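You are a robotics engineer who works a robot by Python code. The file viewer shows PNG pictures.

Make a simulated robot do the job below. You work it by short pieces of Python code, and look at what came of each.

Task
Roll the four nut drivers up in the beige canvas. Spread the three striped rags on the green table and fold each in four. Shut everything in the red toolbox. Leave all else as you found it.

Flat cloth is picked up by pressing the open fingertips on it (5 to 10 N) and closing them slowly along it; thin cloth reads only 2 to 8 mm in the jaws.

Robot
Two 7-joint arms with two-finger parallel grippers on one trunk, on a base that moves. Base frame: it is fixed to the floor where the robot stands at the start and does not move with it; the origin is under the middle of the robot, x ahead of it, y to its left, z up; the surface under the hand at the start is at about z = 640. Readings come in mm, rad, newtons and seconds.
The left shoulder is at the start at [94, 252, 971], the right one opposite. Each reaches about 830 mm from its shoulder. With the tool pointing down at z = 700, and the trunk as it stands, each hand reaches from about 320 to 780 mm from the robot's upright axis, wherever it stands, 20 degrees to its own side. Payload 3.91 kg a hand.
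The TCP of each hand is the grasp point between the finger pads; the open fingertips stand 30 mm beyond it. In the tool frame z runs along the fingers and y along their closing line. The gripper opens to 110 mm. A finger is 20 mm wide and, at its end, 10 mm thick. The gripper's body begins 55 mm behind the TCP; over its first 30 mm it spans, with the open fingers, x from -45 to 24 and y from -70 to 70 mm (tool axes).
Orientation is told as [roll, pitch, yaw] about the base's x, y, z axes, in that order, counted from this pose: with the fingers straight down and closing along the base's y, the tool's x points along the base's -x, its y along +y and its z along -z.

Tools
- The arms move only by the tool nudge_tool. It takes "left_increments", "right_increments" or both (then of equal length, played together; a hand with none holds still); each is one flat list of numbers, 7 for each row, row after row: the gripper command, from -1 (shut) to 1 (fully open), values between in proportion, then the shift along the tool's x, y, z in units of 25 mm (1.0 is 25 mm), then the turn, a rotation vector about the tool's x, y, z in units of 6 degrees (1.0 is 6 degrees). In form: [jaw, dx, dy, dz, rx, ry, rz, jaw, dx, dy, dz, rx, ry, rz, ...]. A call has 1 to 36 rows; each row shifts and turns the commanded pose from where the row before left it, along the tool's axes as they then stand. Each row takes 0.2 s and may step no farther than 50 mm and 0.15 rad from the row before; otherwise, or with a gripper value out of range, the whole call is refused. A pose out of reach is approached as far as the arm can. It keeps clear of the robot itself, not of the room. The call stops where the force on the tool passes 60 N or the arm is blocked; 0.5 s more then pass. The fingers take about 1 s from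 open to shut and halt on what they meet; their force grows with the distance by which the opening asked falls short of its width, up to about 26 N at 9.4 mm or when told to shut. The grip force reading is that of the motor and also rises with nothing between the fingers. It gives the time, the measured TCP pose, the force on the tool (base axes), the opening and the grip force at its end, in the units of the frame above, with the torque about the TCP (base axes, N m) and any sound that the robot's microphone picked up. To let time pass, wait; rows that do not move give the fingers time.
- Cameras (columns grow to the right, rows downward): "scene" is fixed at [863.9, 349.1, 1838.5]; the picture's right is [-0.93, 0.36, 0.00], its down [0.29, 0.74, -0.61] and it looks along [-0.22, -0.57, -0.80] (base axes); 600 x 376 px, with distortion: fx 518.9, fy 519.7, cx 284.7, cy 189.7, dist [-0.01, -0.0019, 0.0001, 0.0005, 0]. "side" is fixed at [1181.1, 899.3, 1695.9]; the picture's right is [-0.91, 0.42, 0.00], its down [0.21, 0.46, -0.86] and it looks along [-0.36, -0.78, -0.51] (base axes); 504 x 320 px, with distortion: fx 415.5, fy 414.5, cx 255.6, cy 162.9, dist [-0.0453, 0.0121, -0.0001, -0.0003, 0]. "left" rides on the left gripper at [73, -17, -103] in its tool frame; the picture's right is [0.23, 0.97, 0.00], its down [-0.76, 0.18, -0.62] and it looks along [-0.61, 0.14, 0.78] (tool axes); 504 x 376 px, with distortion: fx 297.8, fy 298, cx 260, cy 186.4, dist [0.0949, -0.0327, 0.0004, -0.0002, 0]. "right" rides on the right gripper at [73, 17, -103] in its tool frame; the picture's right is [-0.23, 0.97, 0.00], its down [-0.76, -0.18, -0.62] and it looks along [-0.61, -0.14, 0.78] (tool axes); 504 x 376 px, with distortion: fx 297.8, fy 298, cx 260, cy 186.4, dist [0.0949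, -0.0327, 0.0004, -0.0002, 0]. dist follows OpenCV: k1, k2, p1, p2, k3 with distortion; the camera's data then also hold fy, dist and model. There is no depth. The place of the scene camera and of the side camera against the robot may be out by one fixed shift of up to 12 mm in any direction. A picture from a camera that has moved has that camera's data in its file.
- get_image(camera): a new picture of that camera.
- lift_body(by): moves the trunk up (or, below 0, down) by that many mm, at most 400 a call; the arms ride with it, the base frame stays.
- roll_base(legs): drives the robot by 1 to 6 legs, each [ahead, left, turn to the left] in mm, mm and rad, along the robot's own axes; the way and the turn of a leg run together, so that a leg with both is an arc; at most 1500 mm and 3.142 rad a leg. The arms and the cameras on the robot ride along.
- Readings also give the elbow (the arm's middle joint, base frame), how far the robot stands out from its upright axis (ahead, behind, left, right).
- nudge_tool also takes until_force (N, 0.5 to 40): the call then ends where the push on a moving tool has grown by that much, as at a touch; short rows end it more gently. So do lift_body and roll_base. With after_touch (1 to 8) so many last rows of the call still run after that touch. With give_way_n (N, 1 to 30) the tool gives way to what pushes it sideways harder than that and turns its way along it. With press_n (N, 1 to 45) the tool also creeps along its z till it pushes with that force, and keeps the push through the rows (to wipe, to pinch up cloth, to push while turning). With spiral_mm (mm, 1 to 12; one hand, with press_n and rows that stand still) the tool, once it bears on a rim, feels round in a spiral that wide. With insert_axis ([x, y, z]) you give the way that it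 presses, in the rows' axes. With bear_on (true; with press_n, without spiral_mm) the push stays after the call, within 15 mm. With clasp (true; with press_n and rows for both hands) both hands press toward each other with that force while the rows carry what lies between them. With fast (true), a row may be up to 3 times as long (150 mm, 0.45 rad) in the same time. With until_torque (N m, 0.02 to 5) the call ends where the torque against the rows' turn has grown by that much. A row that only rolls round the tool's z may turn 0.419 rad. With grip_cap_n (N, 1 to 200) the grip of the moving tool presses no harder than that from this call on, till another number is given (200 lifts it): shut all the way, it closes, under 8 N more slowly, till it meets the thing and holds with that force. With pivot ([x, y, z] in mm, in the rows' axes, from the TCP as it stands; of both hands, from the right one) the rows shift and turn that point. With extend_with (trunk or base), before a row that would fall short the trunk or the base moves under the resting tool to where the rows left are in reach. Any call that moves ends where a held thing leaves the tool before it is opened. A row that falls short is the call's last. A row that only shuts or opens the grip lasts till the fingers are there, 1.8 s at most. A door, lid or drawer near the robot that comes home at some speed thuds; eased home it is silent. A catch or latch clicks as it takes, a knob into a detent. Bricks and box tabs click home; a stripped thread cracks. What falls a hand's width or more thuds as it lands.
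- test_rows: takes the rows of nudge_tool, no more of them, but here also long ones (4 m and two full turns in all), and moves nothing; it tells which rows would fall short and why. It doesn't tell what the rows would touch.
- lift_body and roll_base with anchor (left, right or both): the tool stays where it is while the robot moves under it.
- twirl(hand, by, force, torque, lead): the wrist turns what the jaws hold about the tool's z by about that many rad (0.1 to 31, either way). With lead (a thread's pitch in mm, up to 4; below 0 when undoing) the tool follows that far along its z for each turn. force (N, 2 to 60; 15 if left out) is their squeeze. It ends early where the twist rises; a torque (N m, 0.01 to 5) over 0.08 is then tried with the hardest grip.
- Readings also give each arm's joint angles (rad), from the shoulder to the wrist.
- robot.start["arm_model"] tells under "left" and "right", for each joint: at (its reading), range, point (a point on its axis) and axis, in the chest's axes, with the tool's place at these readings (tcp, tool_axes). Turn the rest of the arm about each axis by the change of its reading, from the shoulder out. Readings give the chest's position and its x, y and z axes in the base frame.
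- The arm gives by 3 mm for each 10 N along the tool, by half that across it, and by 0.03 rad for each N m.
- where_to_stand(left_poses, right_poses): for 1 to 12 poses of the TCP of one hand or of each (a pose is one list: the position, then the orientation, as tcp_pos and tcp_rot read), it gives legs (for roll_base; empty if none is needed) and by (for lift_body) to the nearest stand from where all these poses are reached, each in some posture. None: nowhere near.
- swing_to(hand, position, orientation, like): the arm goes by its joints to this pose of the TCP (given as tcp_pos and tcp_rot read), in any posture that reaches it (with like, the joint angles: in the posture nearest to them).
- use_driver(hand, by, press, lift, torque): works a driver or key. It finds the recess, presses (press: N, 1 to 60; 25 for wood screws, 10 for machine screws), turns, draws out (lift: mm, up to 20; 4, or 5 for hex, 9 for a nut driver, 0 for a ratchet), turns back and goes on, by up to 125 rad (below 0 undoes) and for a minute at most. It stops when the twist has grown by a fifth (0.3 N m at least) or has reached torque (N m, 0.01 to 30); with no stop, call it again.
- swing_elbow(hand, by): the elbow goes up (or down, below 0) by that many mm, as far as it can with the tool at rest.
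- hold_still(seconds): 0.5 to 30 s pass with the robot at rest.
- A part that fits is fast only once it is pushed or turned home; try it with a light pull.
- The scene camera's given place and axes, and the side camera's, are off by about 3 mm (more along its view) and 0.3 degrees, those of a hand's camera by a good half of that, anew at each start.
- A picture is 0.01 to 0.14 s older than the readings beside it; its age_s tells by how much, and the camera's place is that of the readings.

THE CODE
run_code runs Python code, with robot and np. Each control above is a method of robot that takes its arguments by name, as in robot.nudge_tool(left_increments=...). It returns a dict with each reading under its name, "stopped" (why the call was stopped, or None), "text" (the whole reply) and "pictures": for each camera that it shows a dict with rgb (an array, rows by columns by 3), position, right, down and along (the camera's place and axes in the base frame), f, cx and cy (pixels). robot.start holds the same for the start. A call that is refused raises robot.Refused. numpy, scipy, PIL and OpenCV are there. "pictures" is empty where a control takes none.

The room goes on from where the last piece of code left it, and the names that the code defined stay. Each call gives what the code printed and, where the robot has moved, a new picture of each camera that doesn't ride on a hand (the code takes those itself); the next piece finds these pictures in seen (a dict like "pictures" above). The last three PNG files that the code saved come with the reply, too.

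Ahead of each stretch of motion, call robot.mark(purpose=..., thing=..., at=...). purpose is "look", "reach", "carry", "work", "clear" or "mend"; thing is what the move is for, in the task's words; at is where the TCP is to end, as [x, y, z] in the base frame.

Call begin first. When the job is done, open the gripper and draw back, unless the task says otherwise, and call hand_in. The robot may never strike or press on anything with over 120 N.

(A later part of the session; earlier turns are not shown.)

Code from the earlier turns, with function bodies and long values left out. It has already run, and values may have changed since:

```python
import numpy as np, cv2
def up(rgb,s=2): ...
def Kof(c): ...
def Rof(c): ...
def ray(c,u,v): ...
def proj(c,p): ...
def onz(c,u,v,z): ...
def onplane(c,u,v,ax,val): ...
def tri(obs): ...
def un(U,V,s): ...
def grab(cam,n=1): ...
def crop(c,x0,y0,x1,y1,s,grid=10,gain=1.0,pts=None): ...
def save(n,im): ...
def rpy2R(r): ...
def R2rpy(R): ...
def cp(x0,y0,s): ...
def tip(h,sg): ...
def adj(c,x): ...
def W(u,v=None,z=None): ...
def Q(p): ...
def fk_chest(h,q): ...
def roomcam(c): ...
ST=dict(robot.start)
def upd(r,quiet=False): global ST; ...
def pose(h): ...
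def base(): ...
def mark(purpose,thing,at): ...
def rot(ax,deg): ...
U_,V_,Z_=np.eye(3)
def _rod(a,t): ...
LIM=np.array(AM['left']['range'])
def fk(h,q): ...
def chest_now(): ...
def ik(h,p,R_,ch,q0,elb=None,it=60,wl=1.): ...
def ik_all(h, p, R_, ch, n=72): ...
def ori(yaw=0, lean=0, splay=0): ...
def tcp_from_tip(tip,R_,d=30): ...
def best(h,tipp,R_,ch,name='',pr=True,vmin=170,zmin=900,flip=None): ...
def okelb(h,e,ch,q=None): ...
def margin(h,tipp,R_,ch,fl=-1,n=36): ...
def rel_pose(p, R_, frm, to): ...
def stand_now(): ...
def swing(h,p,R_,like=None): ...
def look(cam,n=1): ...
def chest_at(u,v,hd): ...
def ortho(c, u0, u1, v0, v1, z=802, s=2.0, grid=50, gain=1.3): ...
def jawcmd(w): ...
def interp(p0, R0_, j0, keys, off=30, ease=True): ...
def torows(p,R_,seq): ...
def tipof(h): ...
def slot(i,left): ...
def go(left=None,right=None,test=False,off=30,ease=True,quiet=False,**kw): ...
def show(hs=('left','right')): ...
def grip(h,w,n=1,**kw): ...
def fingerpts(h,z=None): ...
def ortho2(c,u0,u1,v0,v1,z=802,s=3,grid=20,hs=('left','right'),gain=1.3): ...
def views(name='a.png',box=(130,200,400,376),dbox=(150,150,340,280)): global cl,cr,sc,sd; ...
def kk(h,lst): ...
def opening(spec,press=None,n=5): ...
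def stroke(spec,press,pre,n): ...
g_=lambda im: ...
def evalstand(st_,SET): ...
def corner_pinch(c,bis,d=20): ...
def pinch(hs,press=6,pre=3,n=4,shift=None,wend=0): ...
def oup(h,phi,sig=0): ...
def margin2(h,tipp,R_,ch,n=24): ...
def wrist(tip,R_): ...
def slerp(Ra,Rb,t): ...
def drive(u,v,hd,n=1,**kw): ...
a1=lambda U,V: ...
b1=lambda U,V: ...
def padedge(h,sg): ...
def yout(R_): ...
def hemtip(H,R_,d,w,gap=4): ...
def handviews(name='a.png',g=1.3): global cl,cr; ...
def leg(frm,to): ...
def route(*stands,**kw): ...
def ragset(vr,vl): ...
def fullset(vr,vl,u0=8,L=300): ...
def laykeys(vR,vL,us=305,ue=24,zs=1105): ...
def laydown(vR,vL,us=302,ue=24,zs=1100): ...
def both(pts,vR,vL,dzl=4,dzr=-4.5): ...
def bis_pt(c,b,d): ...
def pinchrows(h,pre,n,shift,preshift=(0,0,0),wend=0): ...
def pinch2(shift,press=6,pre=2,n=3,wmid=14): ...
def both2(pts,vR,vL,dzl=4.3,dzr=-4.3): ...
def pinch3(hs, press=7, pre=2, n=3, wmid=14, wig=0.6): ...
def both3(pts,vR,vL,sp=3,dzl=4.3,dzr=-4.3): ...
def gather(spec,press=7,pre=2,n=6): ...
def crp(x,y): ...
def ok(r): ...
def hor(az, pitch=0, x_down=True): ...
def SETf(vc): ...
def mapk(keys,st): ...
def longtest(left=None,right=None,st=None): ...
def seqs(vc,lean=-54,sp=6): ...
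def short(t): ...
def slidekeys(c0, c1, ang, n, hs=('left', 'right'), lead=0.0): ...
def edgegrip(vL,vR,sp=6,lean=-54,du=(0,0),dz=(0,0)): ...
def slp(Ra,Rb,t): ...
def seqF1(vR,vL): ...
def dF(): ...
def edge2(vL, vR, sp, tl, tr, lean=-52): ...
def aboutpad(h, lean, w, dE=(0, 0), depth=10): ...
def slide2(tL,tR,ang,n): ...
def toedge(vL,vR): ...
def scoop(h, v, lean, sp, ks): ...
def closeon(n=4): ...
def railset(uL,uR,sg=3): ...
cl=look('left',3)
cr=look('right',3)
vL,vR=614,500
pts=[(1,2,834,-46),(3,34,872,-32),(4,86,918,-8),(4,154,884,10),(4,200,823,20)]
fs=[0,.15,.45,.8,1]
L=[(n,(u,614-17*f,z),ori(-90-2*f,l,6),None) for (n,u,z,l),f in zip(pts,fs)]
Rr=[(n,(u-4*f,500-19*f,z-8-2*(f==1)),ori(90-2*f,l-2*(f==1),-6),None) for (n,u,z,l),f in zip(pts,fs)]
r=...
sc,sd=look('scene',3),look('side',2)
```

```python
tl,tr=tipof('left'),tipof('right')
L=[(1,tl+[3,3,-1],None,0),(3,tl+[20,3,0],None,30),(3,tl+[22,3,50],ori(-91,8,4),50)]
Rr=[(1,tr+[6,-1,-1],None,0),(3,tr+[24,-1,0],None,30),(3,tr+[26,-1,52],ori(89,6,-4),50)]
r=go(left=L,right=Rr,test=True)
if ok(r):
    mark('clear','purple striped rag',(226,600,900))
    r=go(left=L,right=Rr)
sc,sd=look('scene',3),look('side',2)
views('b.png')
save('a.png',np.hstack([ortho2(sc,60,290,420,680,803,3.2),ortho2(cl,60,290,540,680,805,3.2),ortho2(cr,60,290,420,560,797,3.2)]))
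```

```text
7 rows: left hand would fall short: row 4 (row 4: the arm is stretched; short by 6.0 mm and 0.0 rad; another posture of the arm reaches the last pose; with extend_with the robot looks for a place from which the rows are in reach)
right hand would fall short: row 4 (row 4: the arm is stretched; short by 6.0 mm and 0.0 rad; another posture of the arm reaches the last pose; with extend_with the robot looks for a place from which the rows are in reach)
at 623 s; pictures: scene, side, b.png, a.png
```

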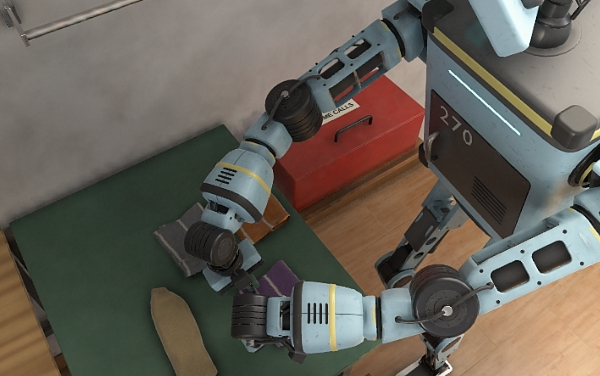

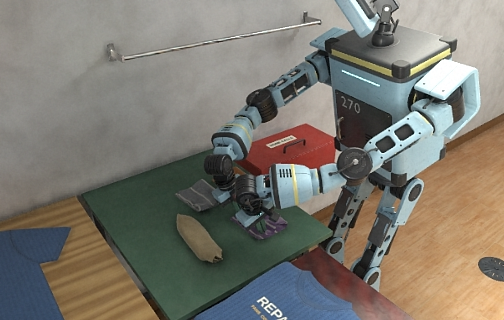

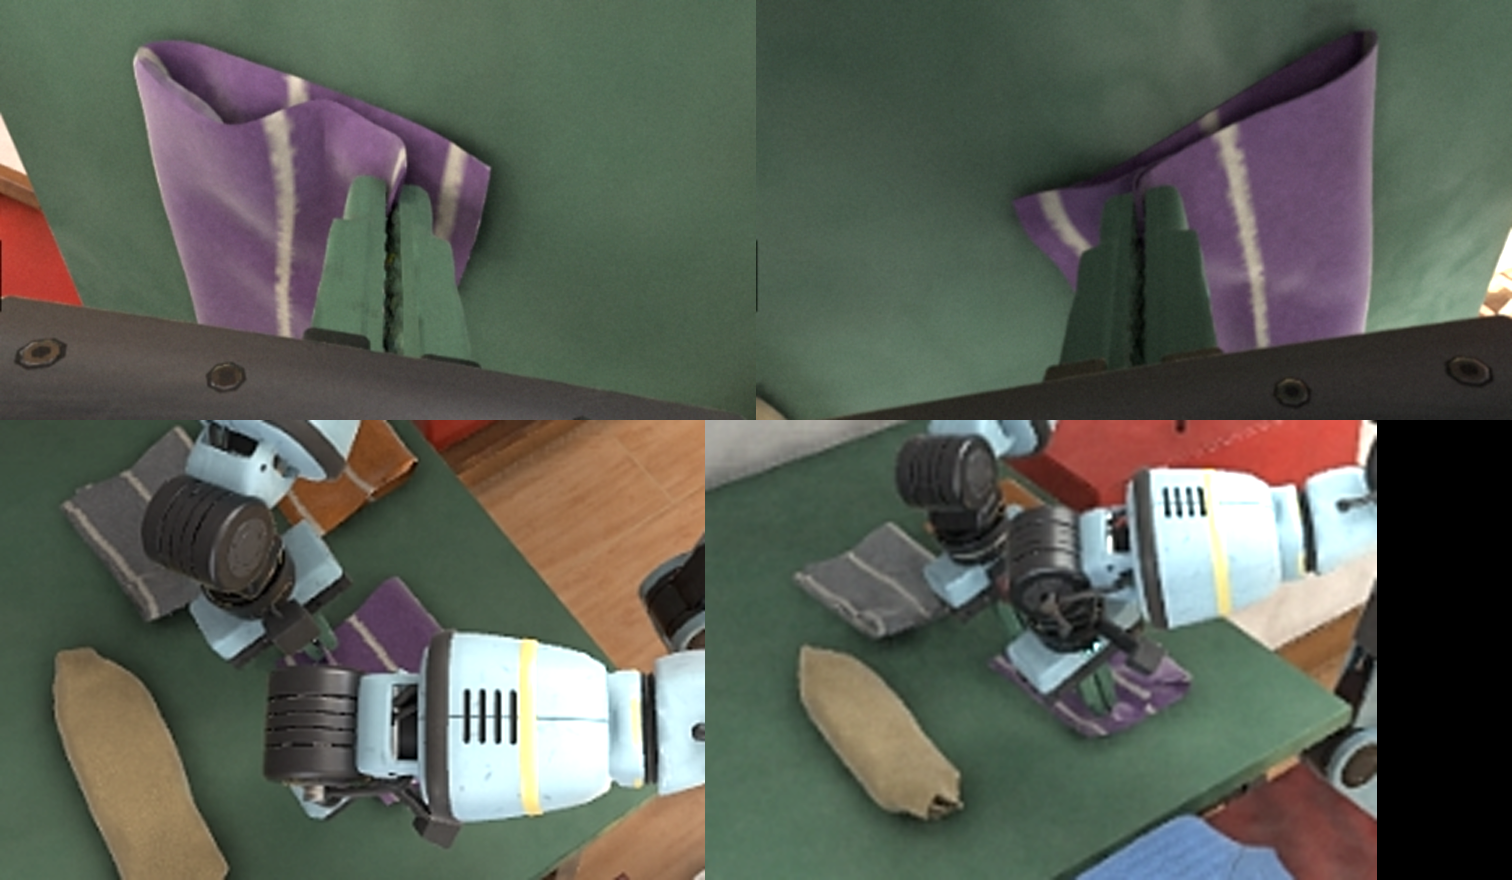

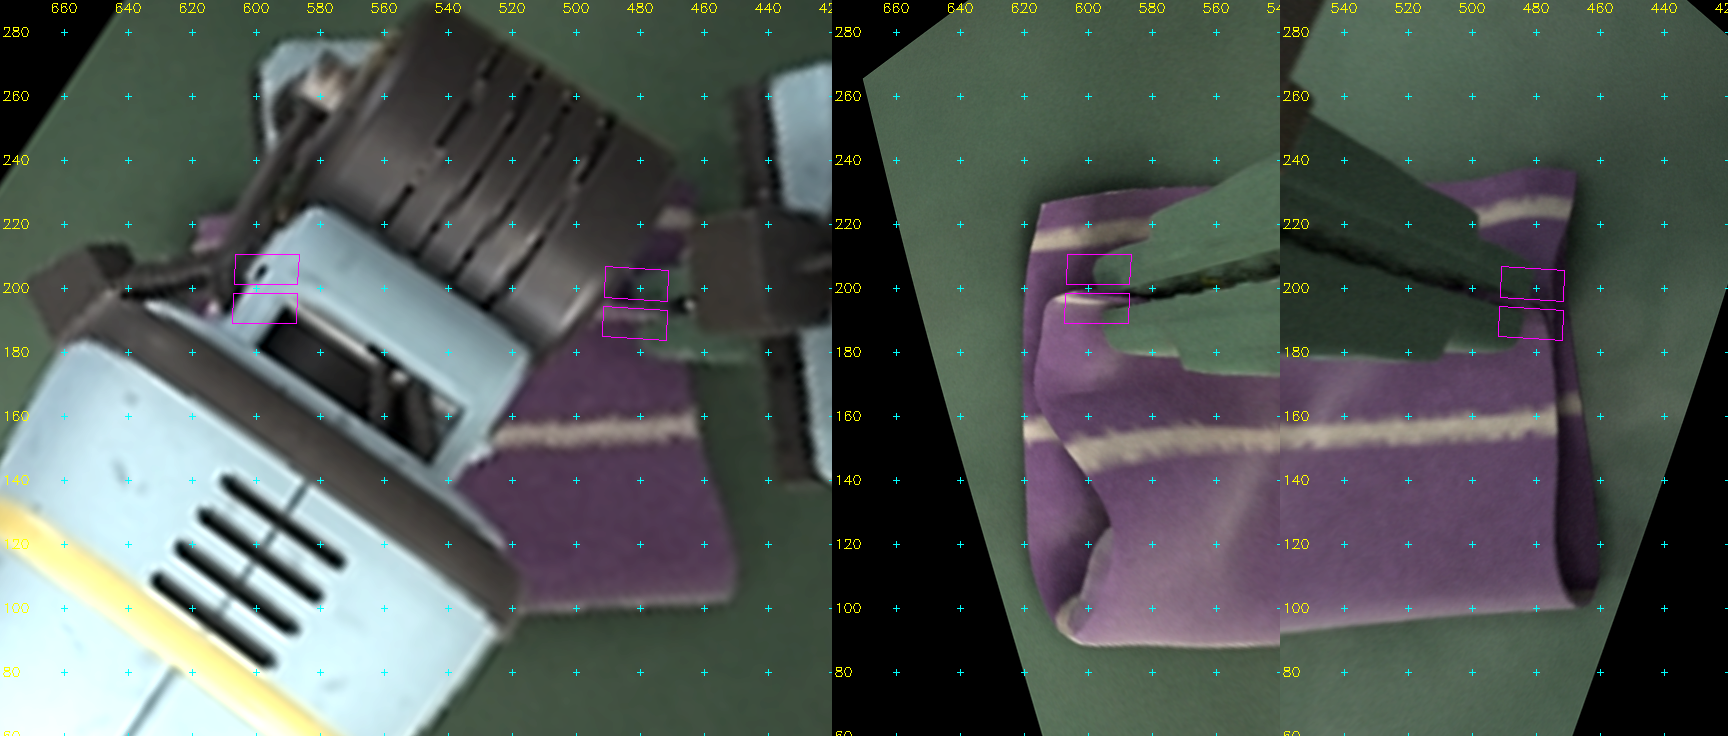

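```python
L=[(1,tl+[3,3,-1],ori(-92,19,6),0),(3,tl+[20,3,-1],ori(-92,15,6),30),(3,tl+[22,3,50],ori(-91,6,4),50)]
Rr=[(1,tr+[6,-1,-1],ori(88,17,-6),0),(3,tr+[24,-1,-1],ori(88,12,-6),30),(3,tr+[26,-1,52],ori(89,4,-4),50)]
r=go(left=L,right=Rr,test=True)
if ok(r):
    mark('clear','purple striped rag',(226,600,900))
    r=go(left=L,right=Rr)
    sc,sd=look('scene',3),look('side',2)
    views('b.png')
    save('a.png',np.hstack([ortho2(sc,60,290,420,680,803,3.2),ortho2(cl,60,290,540,680,805,3.2),ortho2(cr,60,290,420,560,797,3.2)]))
```

```text
7 rows: every row is in reach
t 625.4 stopped: None | base [-311.4  619.4] -5.9
  left tip [222.4 599.8 871. ] z [-0.11, -0.06, -0.99] F [-3.6 -5.5  0.1] w 50.2 g 0.1 elb [  30.  836. 1085.] q [1.3, 0.1, -1.1, 1.0, 1.0, -1.7, -0.7]
  right tip [221.4 479.3 863.4] z [-0.07, 0.07, -0.99] F [ 2.8 -3.2 -2.8] w 49.6 g 0.0 elb [  -6.  284. 1147.] q [1.5, 0.2, -1.6, 1.1, 1.5, -1.4, -0.8]
  >> stops so far: 1, the hardest at 111 N
    left None tip [222.4 599.8 871. ] miss [ 0.7 -0.3 -0.6] 0.4
    right None tip [221.4 479.3 863.4] miss [ 0.4 -1.1 -0.7] 0.3
at 625 s; pictures: scene, side, b.png, a.png
```

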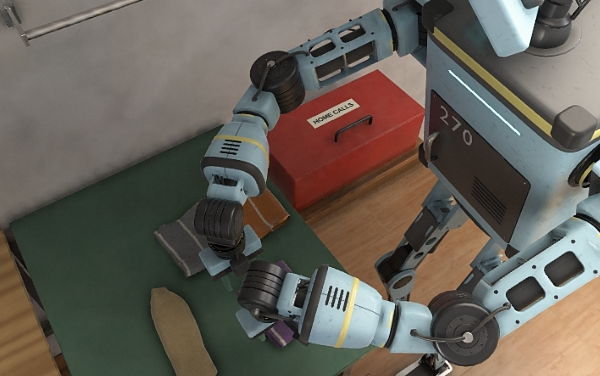

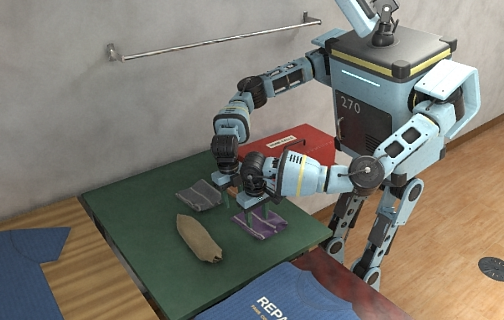

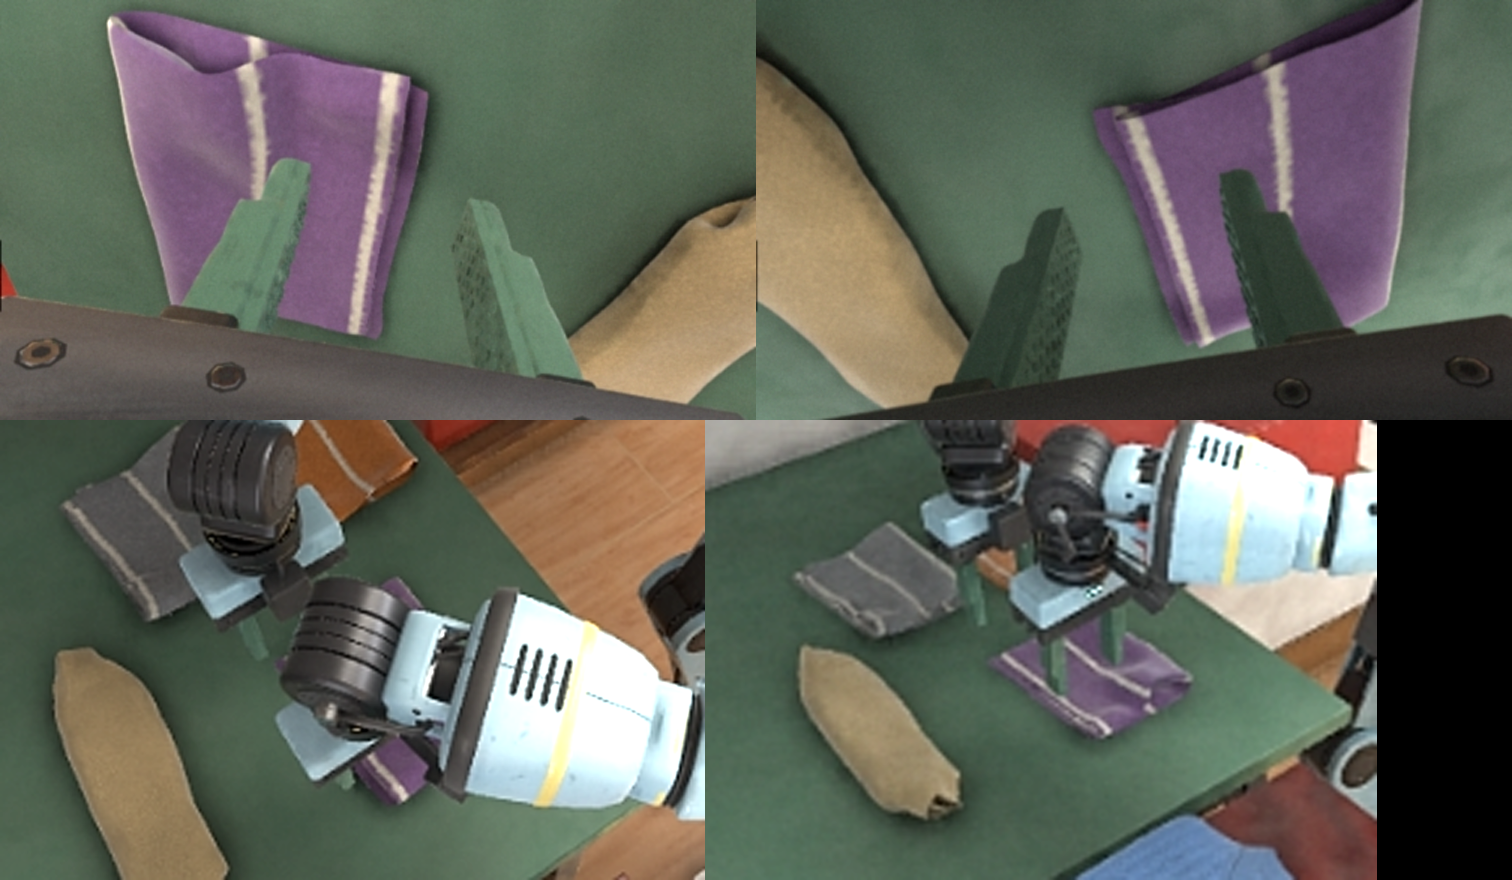

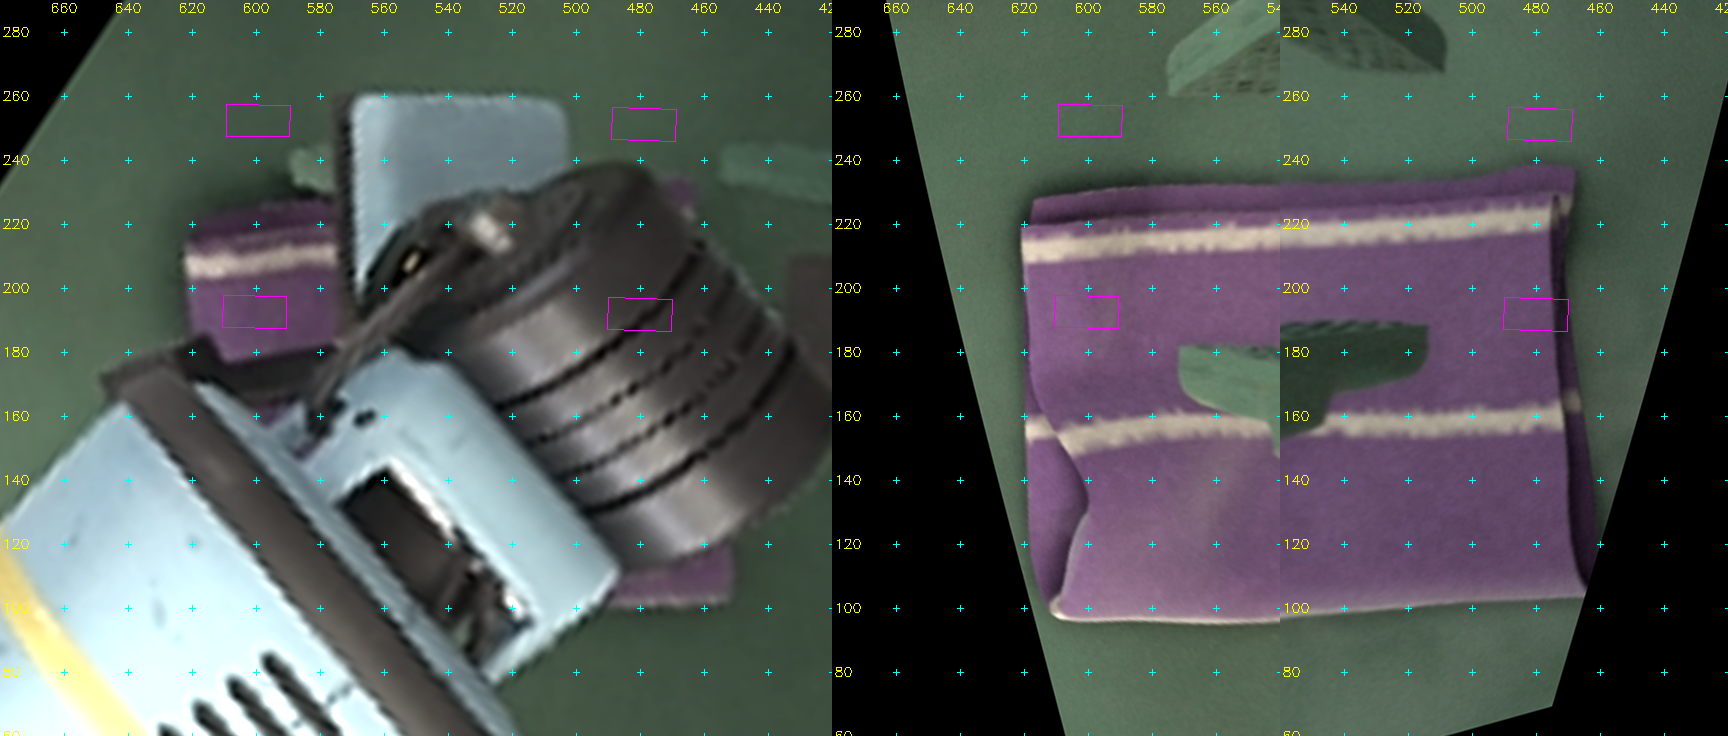

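```python
sc,sd=look('scene',6),look('side',6)
box=[(u,v,z) for u in(-508,-56) for v in(59,275) for z in(650,798)]+[(-343,225,825),(-224,225,825),(-343,225,798),(-224,225,798)]
save('a.png',crop(sc,240,55,440,225,8,grid=10,gain=1.4,pts=box))
save('b.png',crop(sd,225,105,345,215,10,grid=10,gain=1.4,pts=box))
print(chest_now())
for px in((122,59),(321,22)):
    o,d=ray(sd,*px); print(o+d*(87-o[1])/d[1])
print(sc['position'],sd['position'])
```

```text
(array([-309.6,  621.1, 1241.8]), array([[ 1. ,  0.1,  0.2],
       [-0.1,  1. , -0. ],
       [-0.2, -0. ,  1. ]]))
[ 381.7   87.  1298.5]
[-538.5   87.  1297. ]
[ 421.5  948.4 1841.7] [ 850.4 1413.4 1700.6]
at 625 s; pictures: a.png, b.png
```

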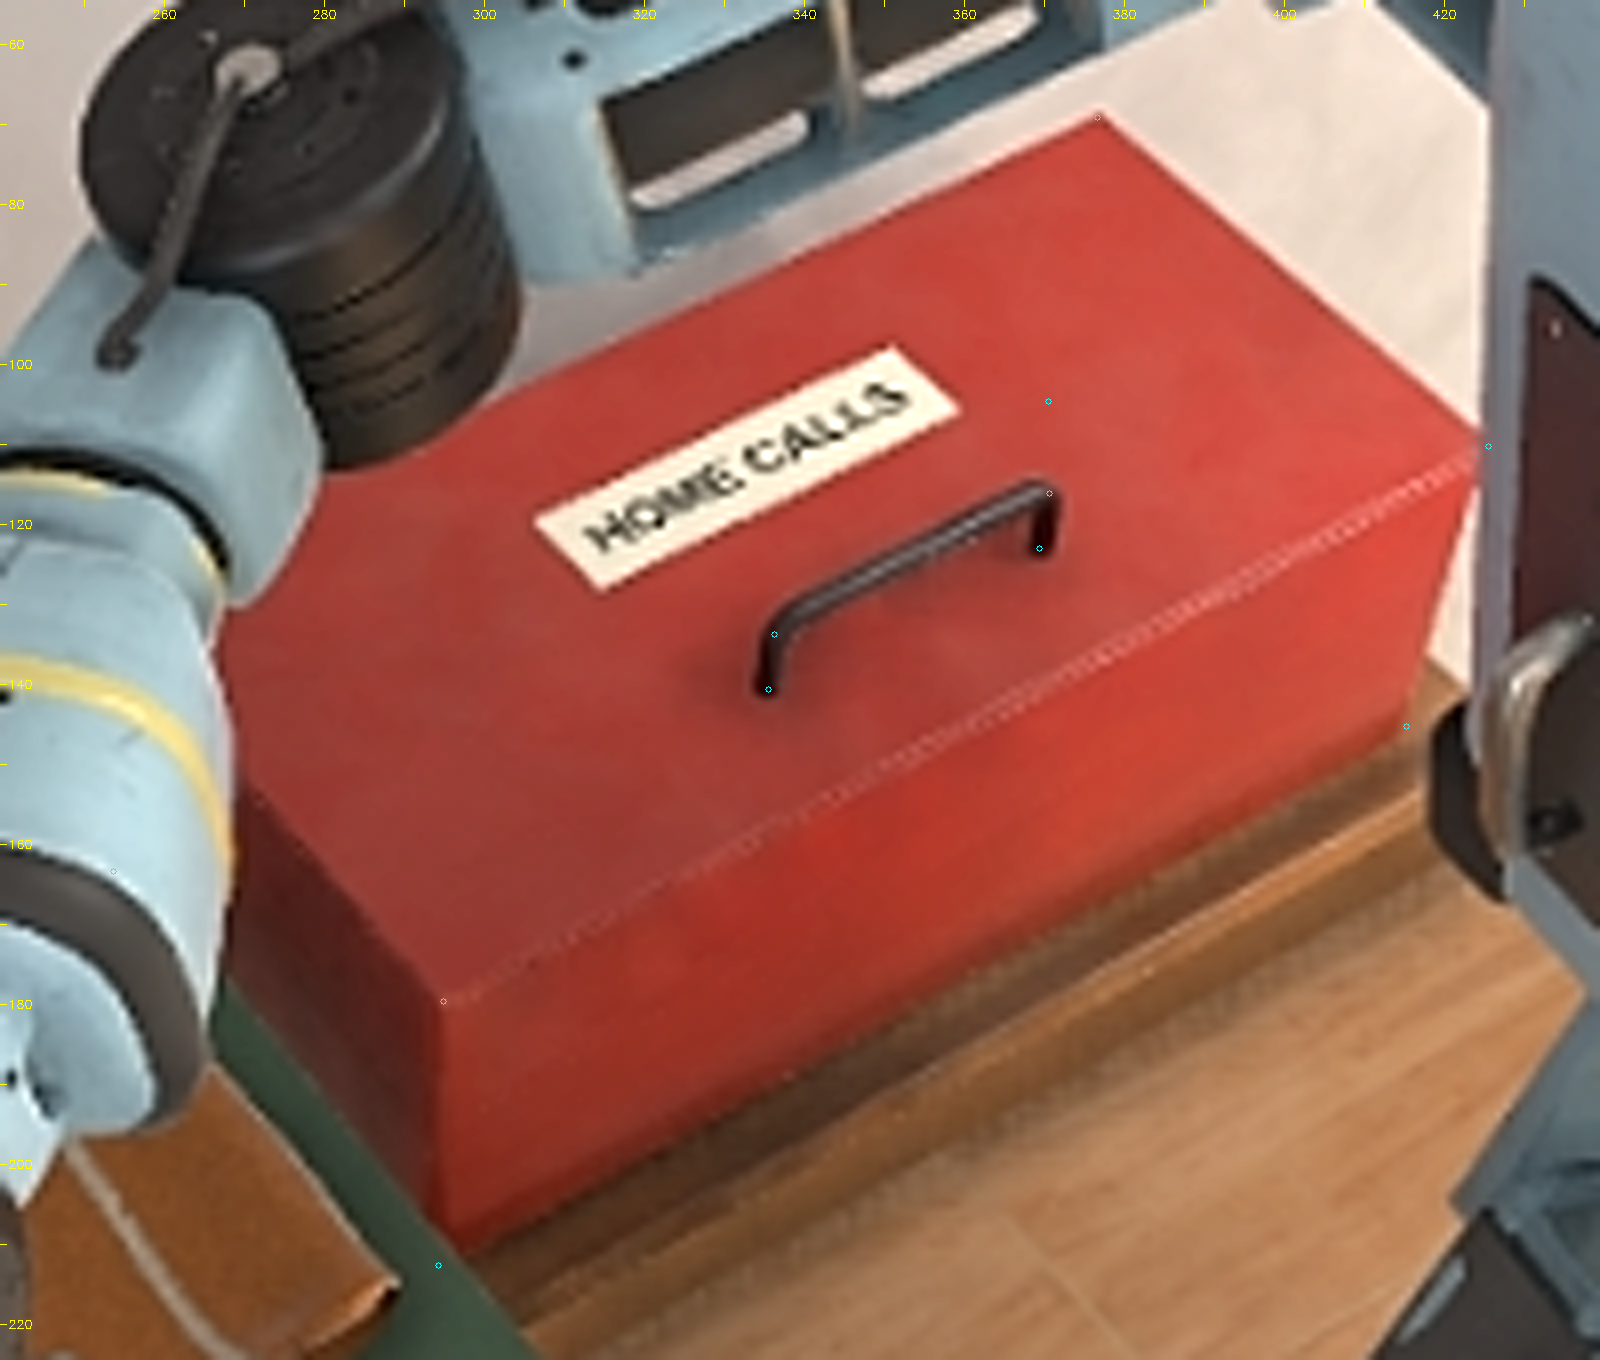

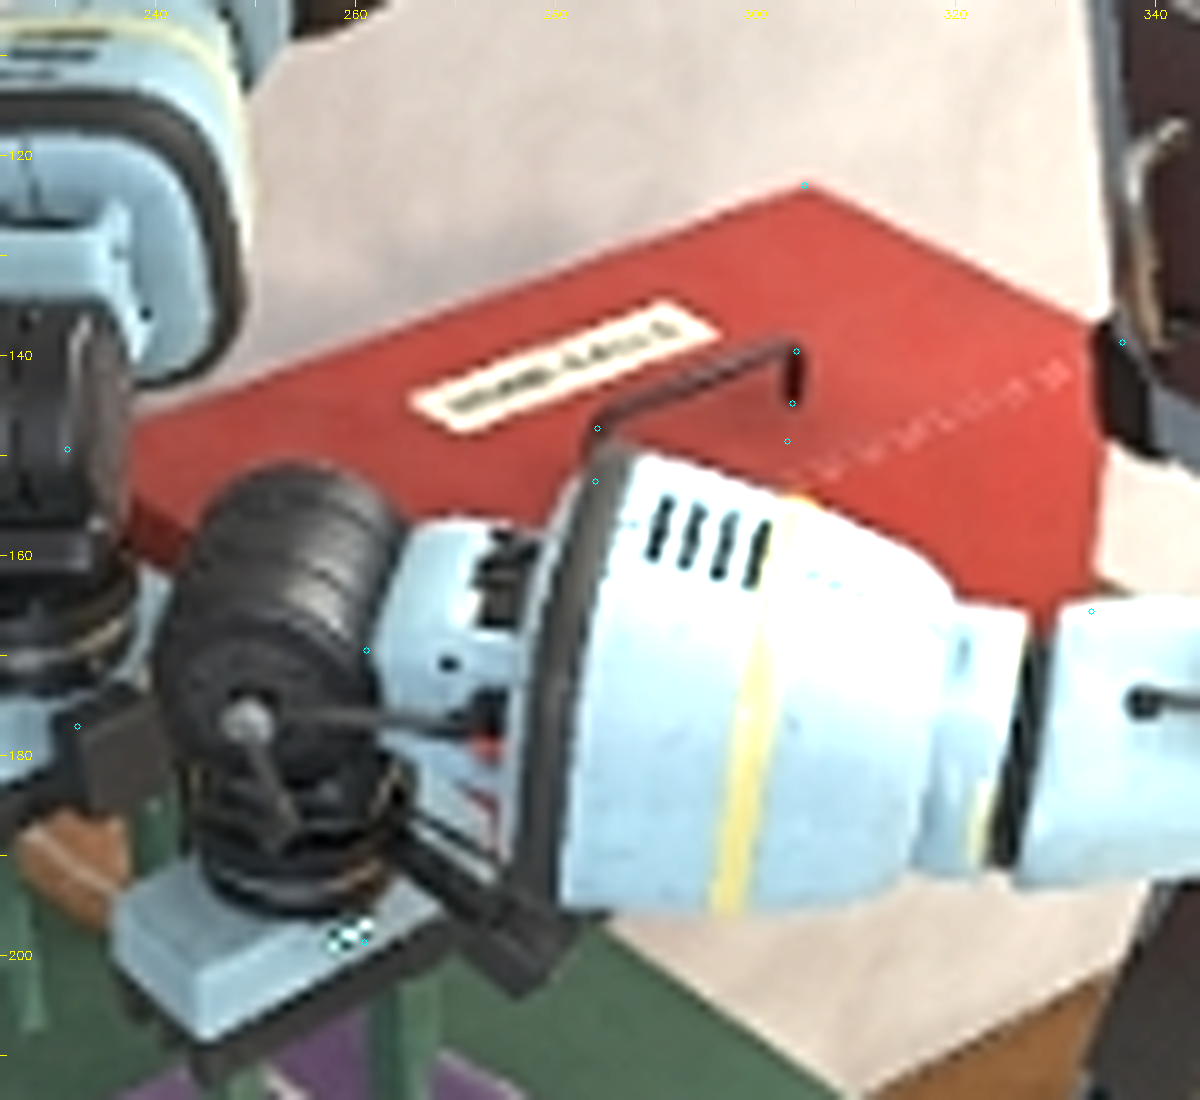

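```python
print(LIM.round(2).tolist())
def best(h,p,R_,ch,vmin=135,n=36):
    s=[a for a in ik_all(h,tcp_from_tip(np.array(p,float),R_),R_,ch,n) if okelb(h,a[2],ch) and a[0][5]<0 and abs(a[0][2])<2.4 and a[2][1]>vmin and a[2][2]>860]
    return max(s,key=lambda a:a[1]) if s else (np.zeros(7),-1,np.zeros(3))
PK=[((215,290,800),ori(90,-35,0)),((135,545,800),ori(90,-35,0)),((-30,330,800),ori(90,-53,0)),((-30,545,800),ori(90,-53,0)),((-90,180,930),ori(90,-50,6)),((-178,180,665),ori(90,-48,6)),((-275,180,668),ori(90,-45,6)),((-368,180,668),ori(90,-30,6))]
res=[]
for hd in(-10,-20,-30,-40):
  for u in(-330,-380,-430):
    for v in(580,640,700):
        ch=chest_at(u,v,hd); m=[best('right',p,R_,ch,n=24)[1] for p,R_ in PK]; res.append((min(m),u,v,hd,np.round(m,2).tolist()))
for x in sorted(res,reverse=True)[:12]: print(x)
```

```text
[[-1.15, 2.97], [-0.4, 2.57], [-2.57, 2.57], [0.03, 2.51], [-2.86, 2.86], [-2.01, 2.01], [-3.0, 3.0]]
(np.float64(0.385650266409447), -330, 700, -30, [0.62, 0.51, 0.56, 0.48, 0.39, 1.03, 0.94, 0.81])
(np.float64(0.361555250569332), -380, 700, -20, [0.73, 0.6, 0.56, 0.52, 0.36, 1.0, 0.78, 0.57])
(np.float64(0.35527108035457333), -430, 700, -10, [0.69, 0.72, 0.57, 0.54, 0.36, 0.99, 0.65, 0.57])
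(np.float64(0.27448211049859994), -330, 700, -20, [0.93, 0.7, 0.45, 0.41, 0.27, 0.96, 0.78, 0.41])
(np.float64(0.2641377599740058), -380, 700, -10, [1.04, 0.81, 0.46, 0.43, 0.26, 0.84, 0.5, 0.41])
(np.float64(0.23094028674263578), -330, 640, -30, [0.59, 0.37, 0.49, 0.54, 0.23, 0.89, 0.8, 0.54])
(np.float64(0.21512654053801628), -380, 640, -20, [0.7, 0.46, 0.5, 0.59, 0.22, 0.87, 0.75, 0.51])
(np.float64(0.21355571866382617), -430, 640, -10, [0.82, 0.57, 0.51, 0.61, 0.21, 0.86, 0.6, 0.5])
(np.float64(0.2020664712777896), -330, 640, -40, [0.23, 0.2, 0.6, 0.61, 0.36, 0.98, 0.85, 0.71])
(np.float64(0.19714701541850976), -330, 700, -10, [1.15, 0.75, 0.37, 0.34, 0.2, 0.67, 0.37, 0.27])
(np.float64(0.17788375261379757), -430, 580, -20, [0.34, 0.18, 0.61, 0.53, 0.22, 0.84, 0.69, 0.54])
(np.float64(0.12034593114073422), -330, 640, -20, [0.84, 0.55, 0.39, 0.48, 0.12, 0.83, 0.52, 0.39])
at 625 s; pictures: none, as the robot has not moved
```

```python
HG=np.array([59.,797.])
def wallR(h,phi,yaw=0): return rot(Z_,-90+yaw)@ori(-90 if h=='left' else 90,-(90-phi),0)
def lidpt(th,r,n=0.,H=None):
    H=HG if H is None else H; t=np.radians(th); return H+r*np.array([np.cos(t),np.sin(t)])+n*np.array([-np.sin(t),np.cos(t)])
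def handlepose(h,u,th,phi,depth=13,dz=0):
    b=lidpt(th,166,31); R_=wallR(h,phi); return np.array([u,b[0],b[1]+dz])+depth*R_[:,2],R_
def forkpose(h,u,th,phi,w,d=22,gap=0,dz=0,L=216):
    # lower pad's tip touches the underside d from the free edge
    k=lidpt(th,L-d,-gap); R_=wallR(h,phi); up=np.array([0,-np.sin(np.radians(phi)),np.cos(np.radians(phi))])
    return np.array([u,k[0],k[1]+dz])+w/2*up,R_
PA=[handlepose('left',-270,0,60),handlepose('left',-270,25,80)]
PB=[(forkpose('right',-450,25,22,36)[0]+[0,50,20],wallR('right',22)),forkpose('right',-450,25,22,36),forkpose('right',-450,60,38,34),forkpose('right',-450,100,48,32)]
res=[]
for hd in(-45,-60,-75,-90):
  for u in(-340,-380,-420):
    for v in(620,660,700,740):
        ch=chest_at(u,v,hd); m=[best('left',p,R_,ch,n=24)[1] for p,R_ in PA]+[best('right',p,R_,ch,n=24)[1] for p,R_ in PB]; res.append((round(min(m),2),u,v,hd,np.round(m,2).tolist()))
for hd in(-45,-60,-75,-90):
    for x in sorted([r for r in res if r[3]==hd],reverse=True)[:4]: print(x)
print([l for l in ST['text'].split('\n') if l.startswith(('stands','trunk'))])
```

```text
(-1, -340, 740, -45, [-1.0, -1.0, -1.0, 0.11, 0.03, 0.52])
(-1, -340, 700, -45, [-1.0, -1.0, -1.0, 0.07, -1.0, 0.37])
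(-1, -340, 660, -45, [0.08, -1.0, -1.0, 0.04, -1.0, 0.23])
(-1, -340, 620, -45, [0.18, -1.0, -1.0, 0.03, -1.0, 0.09])
(np.float64(0.17), -420, 700, -60, [0.43, 0.2, 0.17, 0.29, 0.22, 0.67])
(np.float64(0.12), -420, 660, -60, [0.51, 0.33, 0.15, 0.24, 0.12, 0.54])
(np.float64(0.1), -380, 700, -60, [0.34, 0.11, 0.1, 0.22, 0.15, 0.63])
(np.float64(0.05), -380, 660, -60, [0.42, 0.24, 0.07, 0.17, 0.05, 0.48])
(np.float64(0.37), -420, 740, -75, [0.66, 0.49, 0.37, 0.52, 0.55, 0.79])
(np.float64(0.31), -420, 700, -75, [0.73, 0.6, 0.31, 0.44, 0.45, 0.78])
(np.float64(0.29), -380, 740, -75, [0.56, 0.4, 0.29, 0.45, 0.5, 0.83])
(np.float64(0.26), -420, 660, -75, [0.75, 0.68, 0.26, 0.37, 0.34, 0.73])
(np.float64(0.45), -380, 740, -90, [0.8, 0.75, 0.45, 0.63, 0.7, 0.57])
(np.float64(0.45), -420, 740, -90, [0.8, 0.8, 0.53, 0.64, 0.68, 0.45])
(np.float64(0.45), -420, 700, -90, [0.66, 0.78, 0.45, 0.61, 0.64, 0.56])
(np.float64(0.39), -340, 740, -90, [0.77, 0.69, 0.39, 0.57, 0.69, 0.67])
['trunk travel left (down, up): [-490.0, 24.0]', 'stands out: [620.0, 280.0, 330.0, 380.0]']
at 625 s; pictures: none, as the robot has not moved
```

```python
cl=look('left',3)
a=crop(cl,50,0,230,130,5,grid=10,gain=1.4); b=crop(sd,240,200,300,245,14,grid=10,gain=1.5)
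save('a.png',np.hstack([a,np.pad(b,((0,a.shape[0]-b.shape[0]),(0,0),(0,0)))]))
for z in (810,820,830,840):
    ps=[onz(cl,x,y,z) for x,y in((74,15),(100,28),(135,48),(166,42),(190,36))]
    print(z,[p.round(0).tolist() for p in ps]); print('     ',(proj(sd,np.array(ps)-[3,0,4])).round(1).tolist())
```

```text
810 [[101.0, 611.0, 810.0], [116.0, 608.0, 810.0], [136.0, 602.0, 810.0], [155.0, 611.0, 810.0], [169.0, 618.0, 810.0]]
      [[286.9, 223.8], [283.1, 225.0], [277.5, 226.5], [274.7, 230.1], [272.8, 232.9]]
820 [[108.0, 615.0, 820.0], [121.0, 612.0, 820.0], [140.0, 606.0, 820.0], [158.0, 615.0, 820.0], [172.0, 621.0, 820.0]]
      [[286.4, 222.8], [282.7, 223.9], [277.3, 225.3], [274.7, 228.7], [272.9, 231.4]]
830 [[114.0, 618.0, 830.0], [127.0, 616.0, 830.0], [145.0, 610.0, 830.0], [162.0, 618.0, 830.0], [175.0, 625.0, 830.0]]
      [[285.8, 221.7], [282.3, 222.8], [277.2, 224.1], [274.7, 227.4], [272.9, 229.9]]
840 [[120.0, 622.0, 840.0], [132.0, 620.0, 840.0], [149.0, 615.0, 840.0], [165.0, 622.0, 840.0], [177.0, 628.0, 840.0]]
      [[285.2, 220.7], [281.9, 221.7], [277.0, 222.9], [274.7, 226.0], [273.0, 228.4]]
at 625 s; pictures: a.png
```

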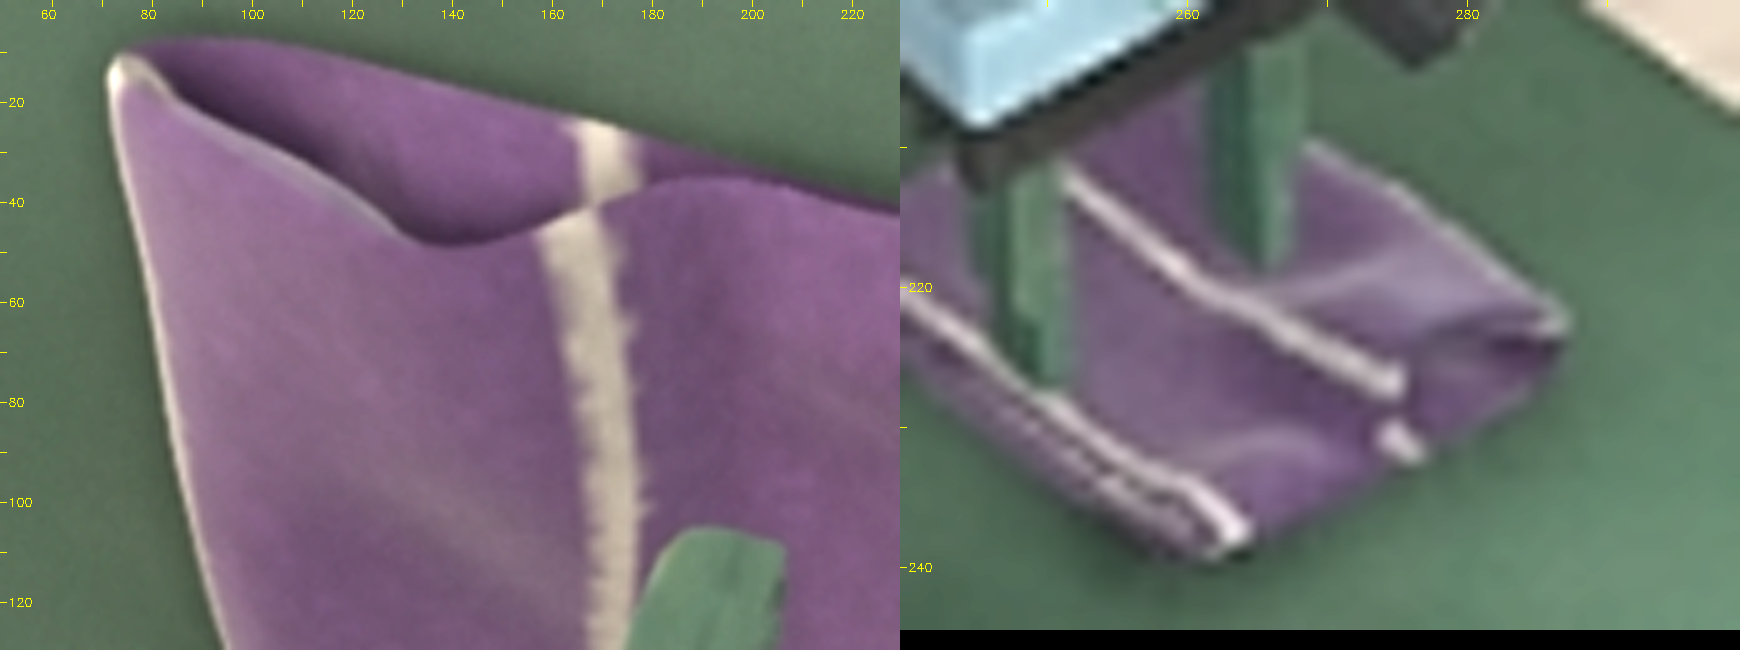

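```python
SL=(-420,720,-80)
pA,RA=rel_pose(np.array([-270,268,895.]),wallR('left',60),stand_now(),SL)
pB,RB=rel_pose(np.array([-450,335,950.]),wallR('right',24),stand_now(),SL)
print(pA.round(),pB.round())
tr=tipof('right'); Rr0=pose('right')[1]
L=[(3,(169,597,846),ori(-90,0,1),50),(2,(165,603,825),ori(-90,0,0),50),(2,(165,608,810.5),None,50)]
Rr=[(3,tr+[-25,-12,28],slp(Rr0,RB,.12),46),(2,tr+[-55,-18,48],slp(Rr0,RB,.27),44),(2,tr+[-80,-16,60],slp(Rr0,RB,.42),42)]
r=go(left=L,right=Rr,test=True)
print(short(longtest(left=L+[(1,(165,610,850),ori(-90,0,0),50),(1,pA,RA,30)],right=Rr+[(1,*Rr[-1][1:]),(1,pB,RB,40)])))
if ok(r):
    mark('work','purple striped rag',(165,608,840))
    r=go(left=L,right=Rr)
    views('b.png')
```

```text
[164. 640. 895.] [ 51. 485. 950.]
7 rows: every row is in reach
Traceback (most recent call last):
  File "code274", line 9, in <module>
    print(short(longtest(left=L+[(1,(165,610,850),ori(-90,0,0),50),(1,pA,RA,30)],right=Rr+[(1,*Rr[-1][1:]),(1,pB,RB,40)])))
                ~~~~~~~~^^^^^^^^^^^^^^^^^^^^^^^^^^^^^^^^^^^^^^^^^^^^^^^^^^^^^^^^^^^^^^^^^^^^^^^^^^^^^^^^^^^^^^^^^^^^^^^^^
  File "code179", line 14, in longtest
    p1=np.array(t,float)-30*R1[:,2]
                            ~~^^^^^
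TypeError: 'NoneType' object is not subscriptable
at 625 s; pictures: scene, side
```

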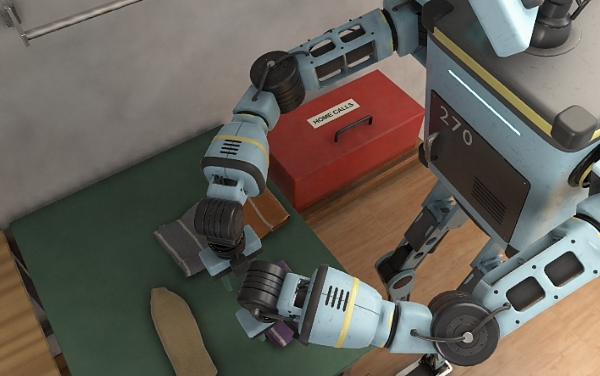

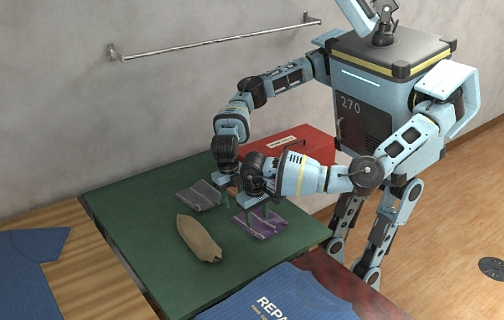

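```python
L[2]=(2,(165,608,810.5),ori(-90,0,0),50)
print(short(longtest(left=L+[(1,(165,610,850),ori(-90,0,0),50),(1,pA,RA,30)],right=Rr+[(1,*Rr[-1][1:]),(1,pB,RB,40)])))
mark('work','purple striped rag',(165,608,840))
r=go(left=L,right=Rr)
views('b.png')
```

```text
every row is in reach
t 627.3 stopped: None | base [-311.5  619.4] -5.9
  left tip [164.8 607.5 810.1] z [-0.0, -0.0, -1.0] F [-3.7 -5.8  0.4] w 50.2 g 0.1 elb [   3.  871. 1038.] q [1.1, 0.2, -1.2, 1.3, 0.9, -1.6, -0.5]
  right tip [141.8 464.5 924.3] z [0.42, -0.05, -0.91] F [ 2.3 -2.3 -2.3] w 43.5 g 0.0 elb [ -45.  185. 1170.] q [1.6, 0.6, -1.7, 2.0, 0.9, -1.4, -0.0]
  >> stops so far: 1, the hardest at 111 N
    left None tip [164.8 607.5 810.1] miss [-0.2 -0.4 -0.4] 0.3
    right None tip [141.8 464.5 924.3] miss [0.4 1.2 1. ] 0.2
at 627 s; pictures: scene, side, b.png
```

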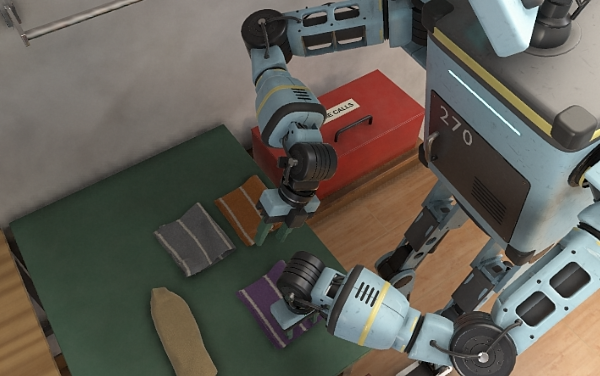

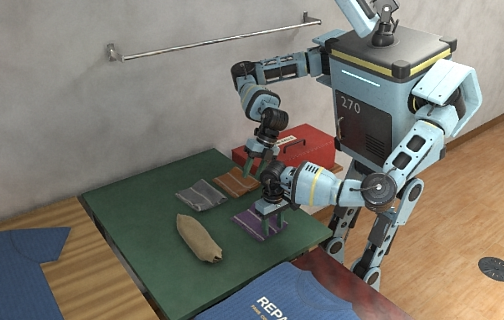

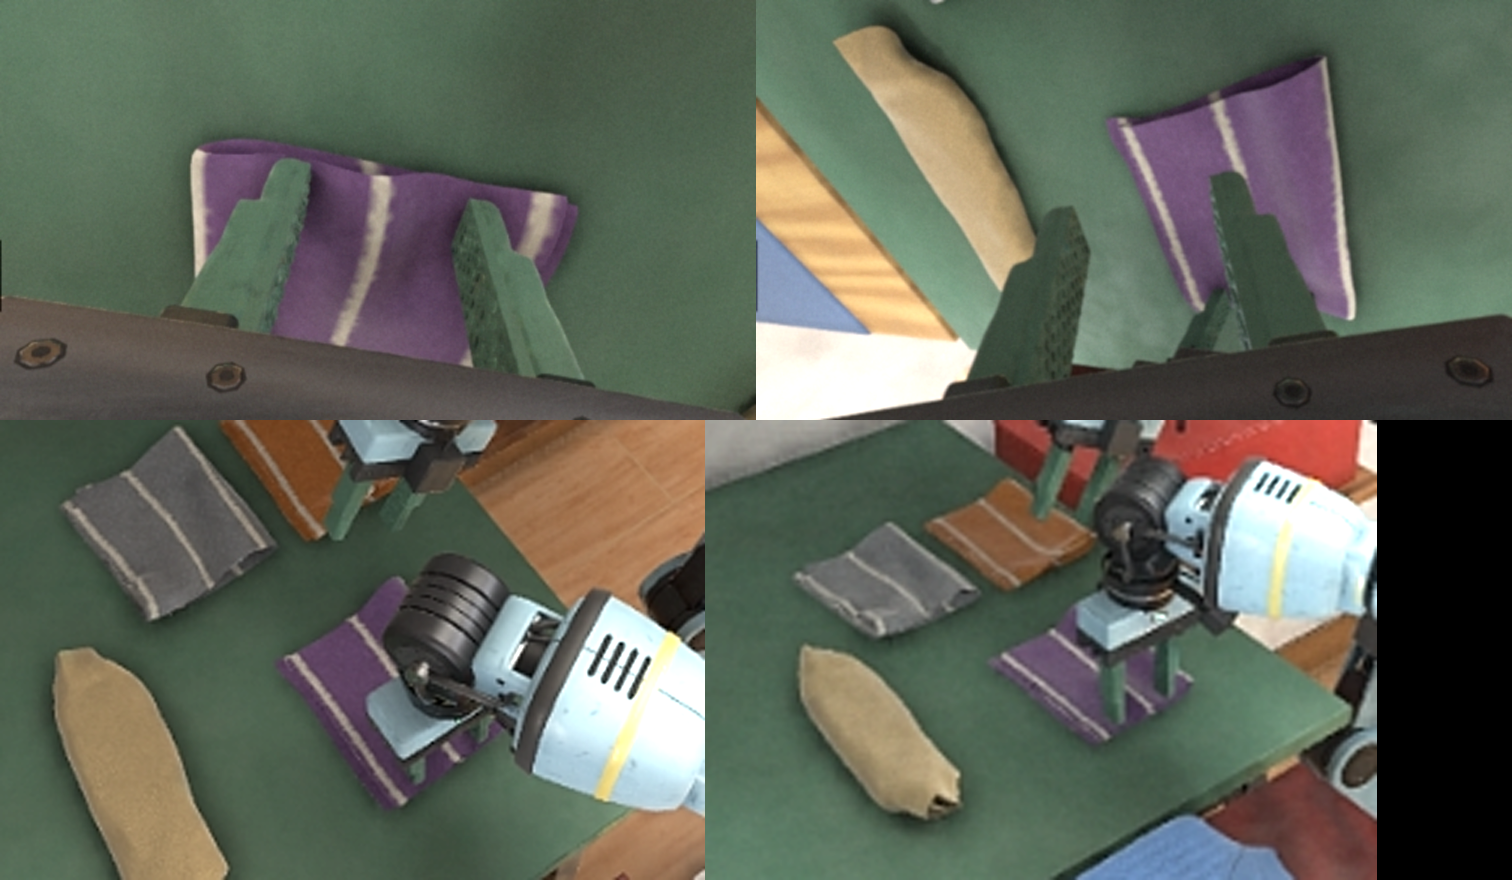

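```python
L=[(2,(165,610,846),ori(-90,-3,0),46),(5,pA,RA,30)]
tr=tipof('right'); Rr0=pose('right')[1]
Rr=[(2,tr+(pB-tr)*.3,slp(Rr0,RB,.3),42),(5,pB,RB,40)]
r=go(left=L,right=Rr,test=True)
if ok(r):
    mark('clear','purple striped rag',pA-30*RA[:,2])
    r=go(left=L,right=Rr)
    views('b.png')
    save('a.png',ortho2(look('scene',3),-20,440,180,700,803,2.2))
```

```text
7 rows: every row is in reach
t 630.0 stopped: None | base [-311.5  619.4] -5.9
  left tip [164.9 640.2 895.8] z [0.48, -0.14, -0.87] F [-3.6 -4.6  0. ] w 30.2 g 0.1 elb [  -7.  970. 1051.] q [1.1, 0.5, -1.3, 2.0, 0.5, -1.5, -0.4]
  right tip [ 51.1 484.4 950.1] z [0.88, -0.25, -0.41] F [ 1.4 -1.2 -1.8] w 40.6 g 0.0 elb [  18.  362. 1235.] q [1.9, -0.0, -2.4, 2.3, 0.5, -2.0, 1.2]
  >> stops so far: 1, the hardest at 111 N
    left None tip [164.9 640.2 895.8] miss [0.4 0.4 0.8] 0.2
    right None tip [ 51.1 484.4 950.1] miss [ 0.4 -0.7  0.2] 0.2
at 630 s; pictures: scene, side, b.png, a.png
```

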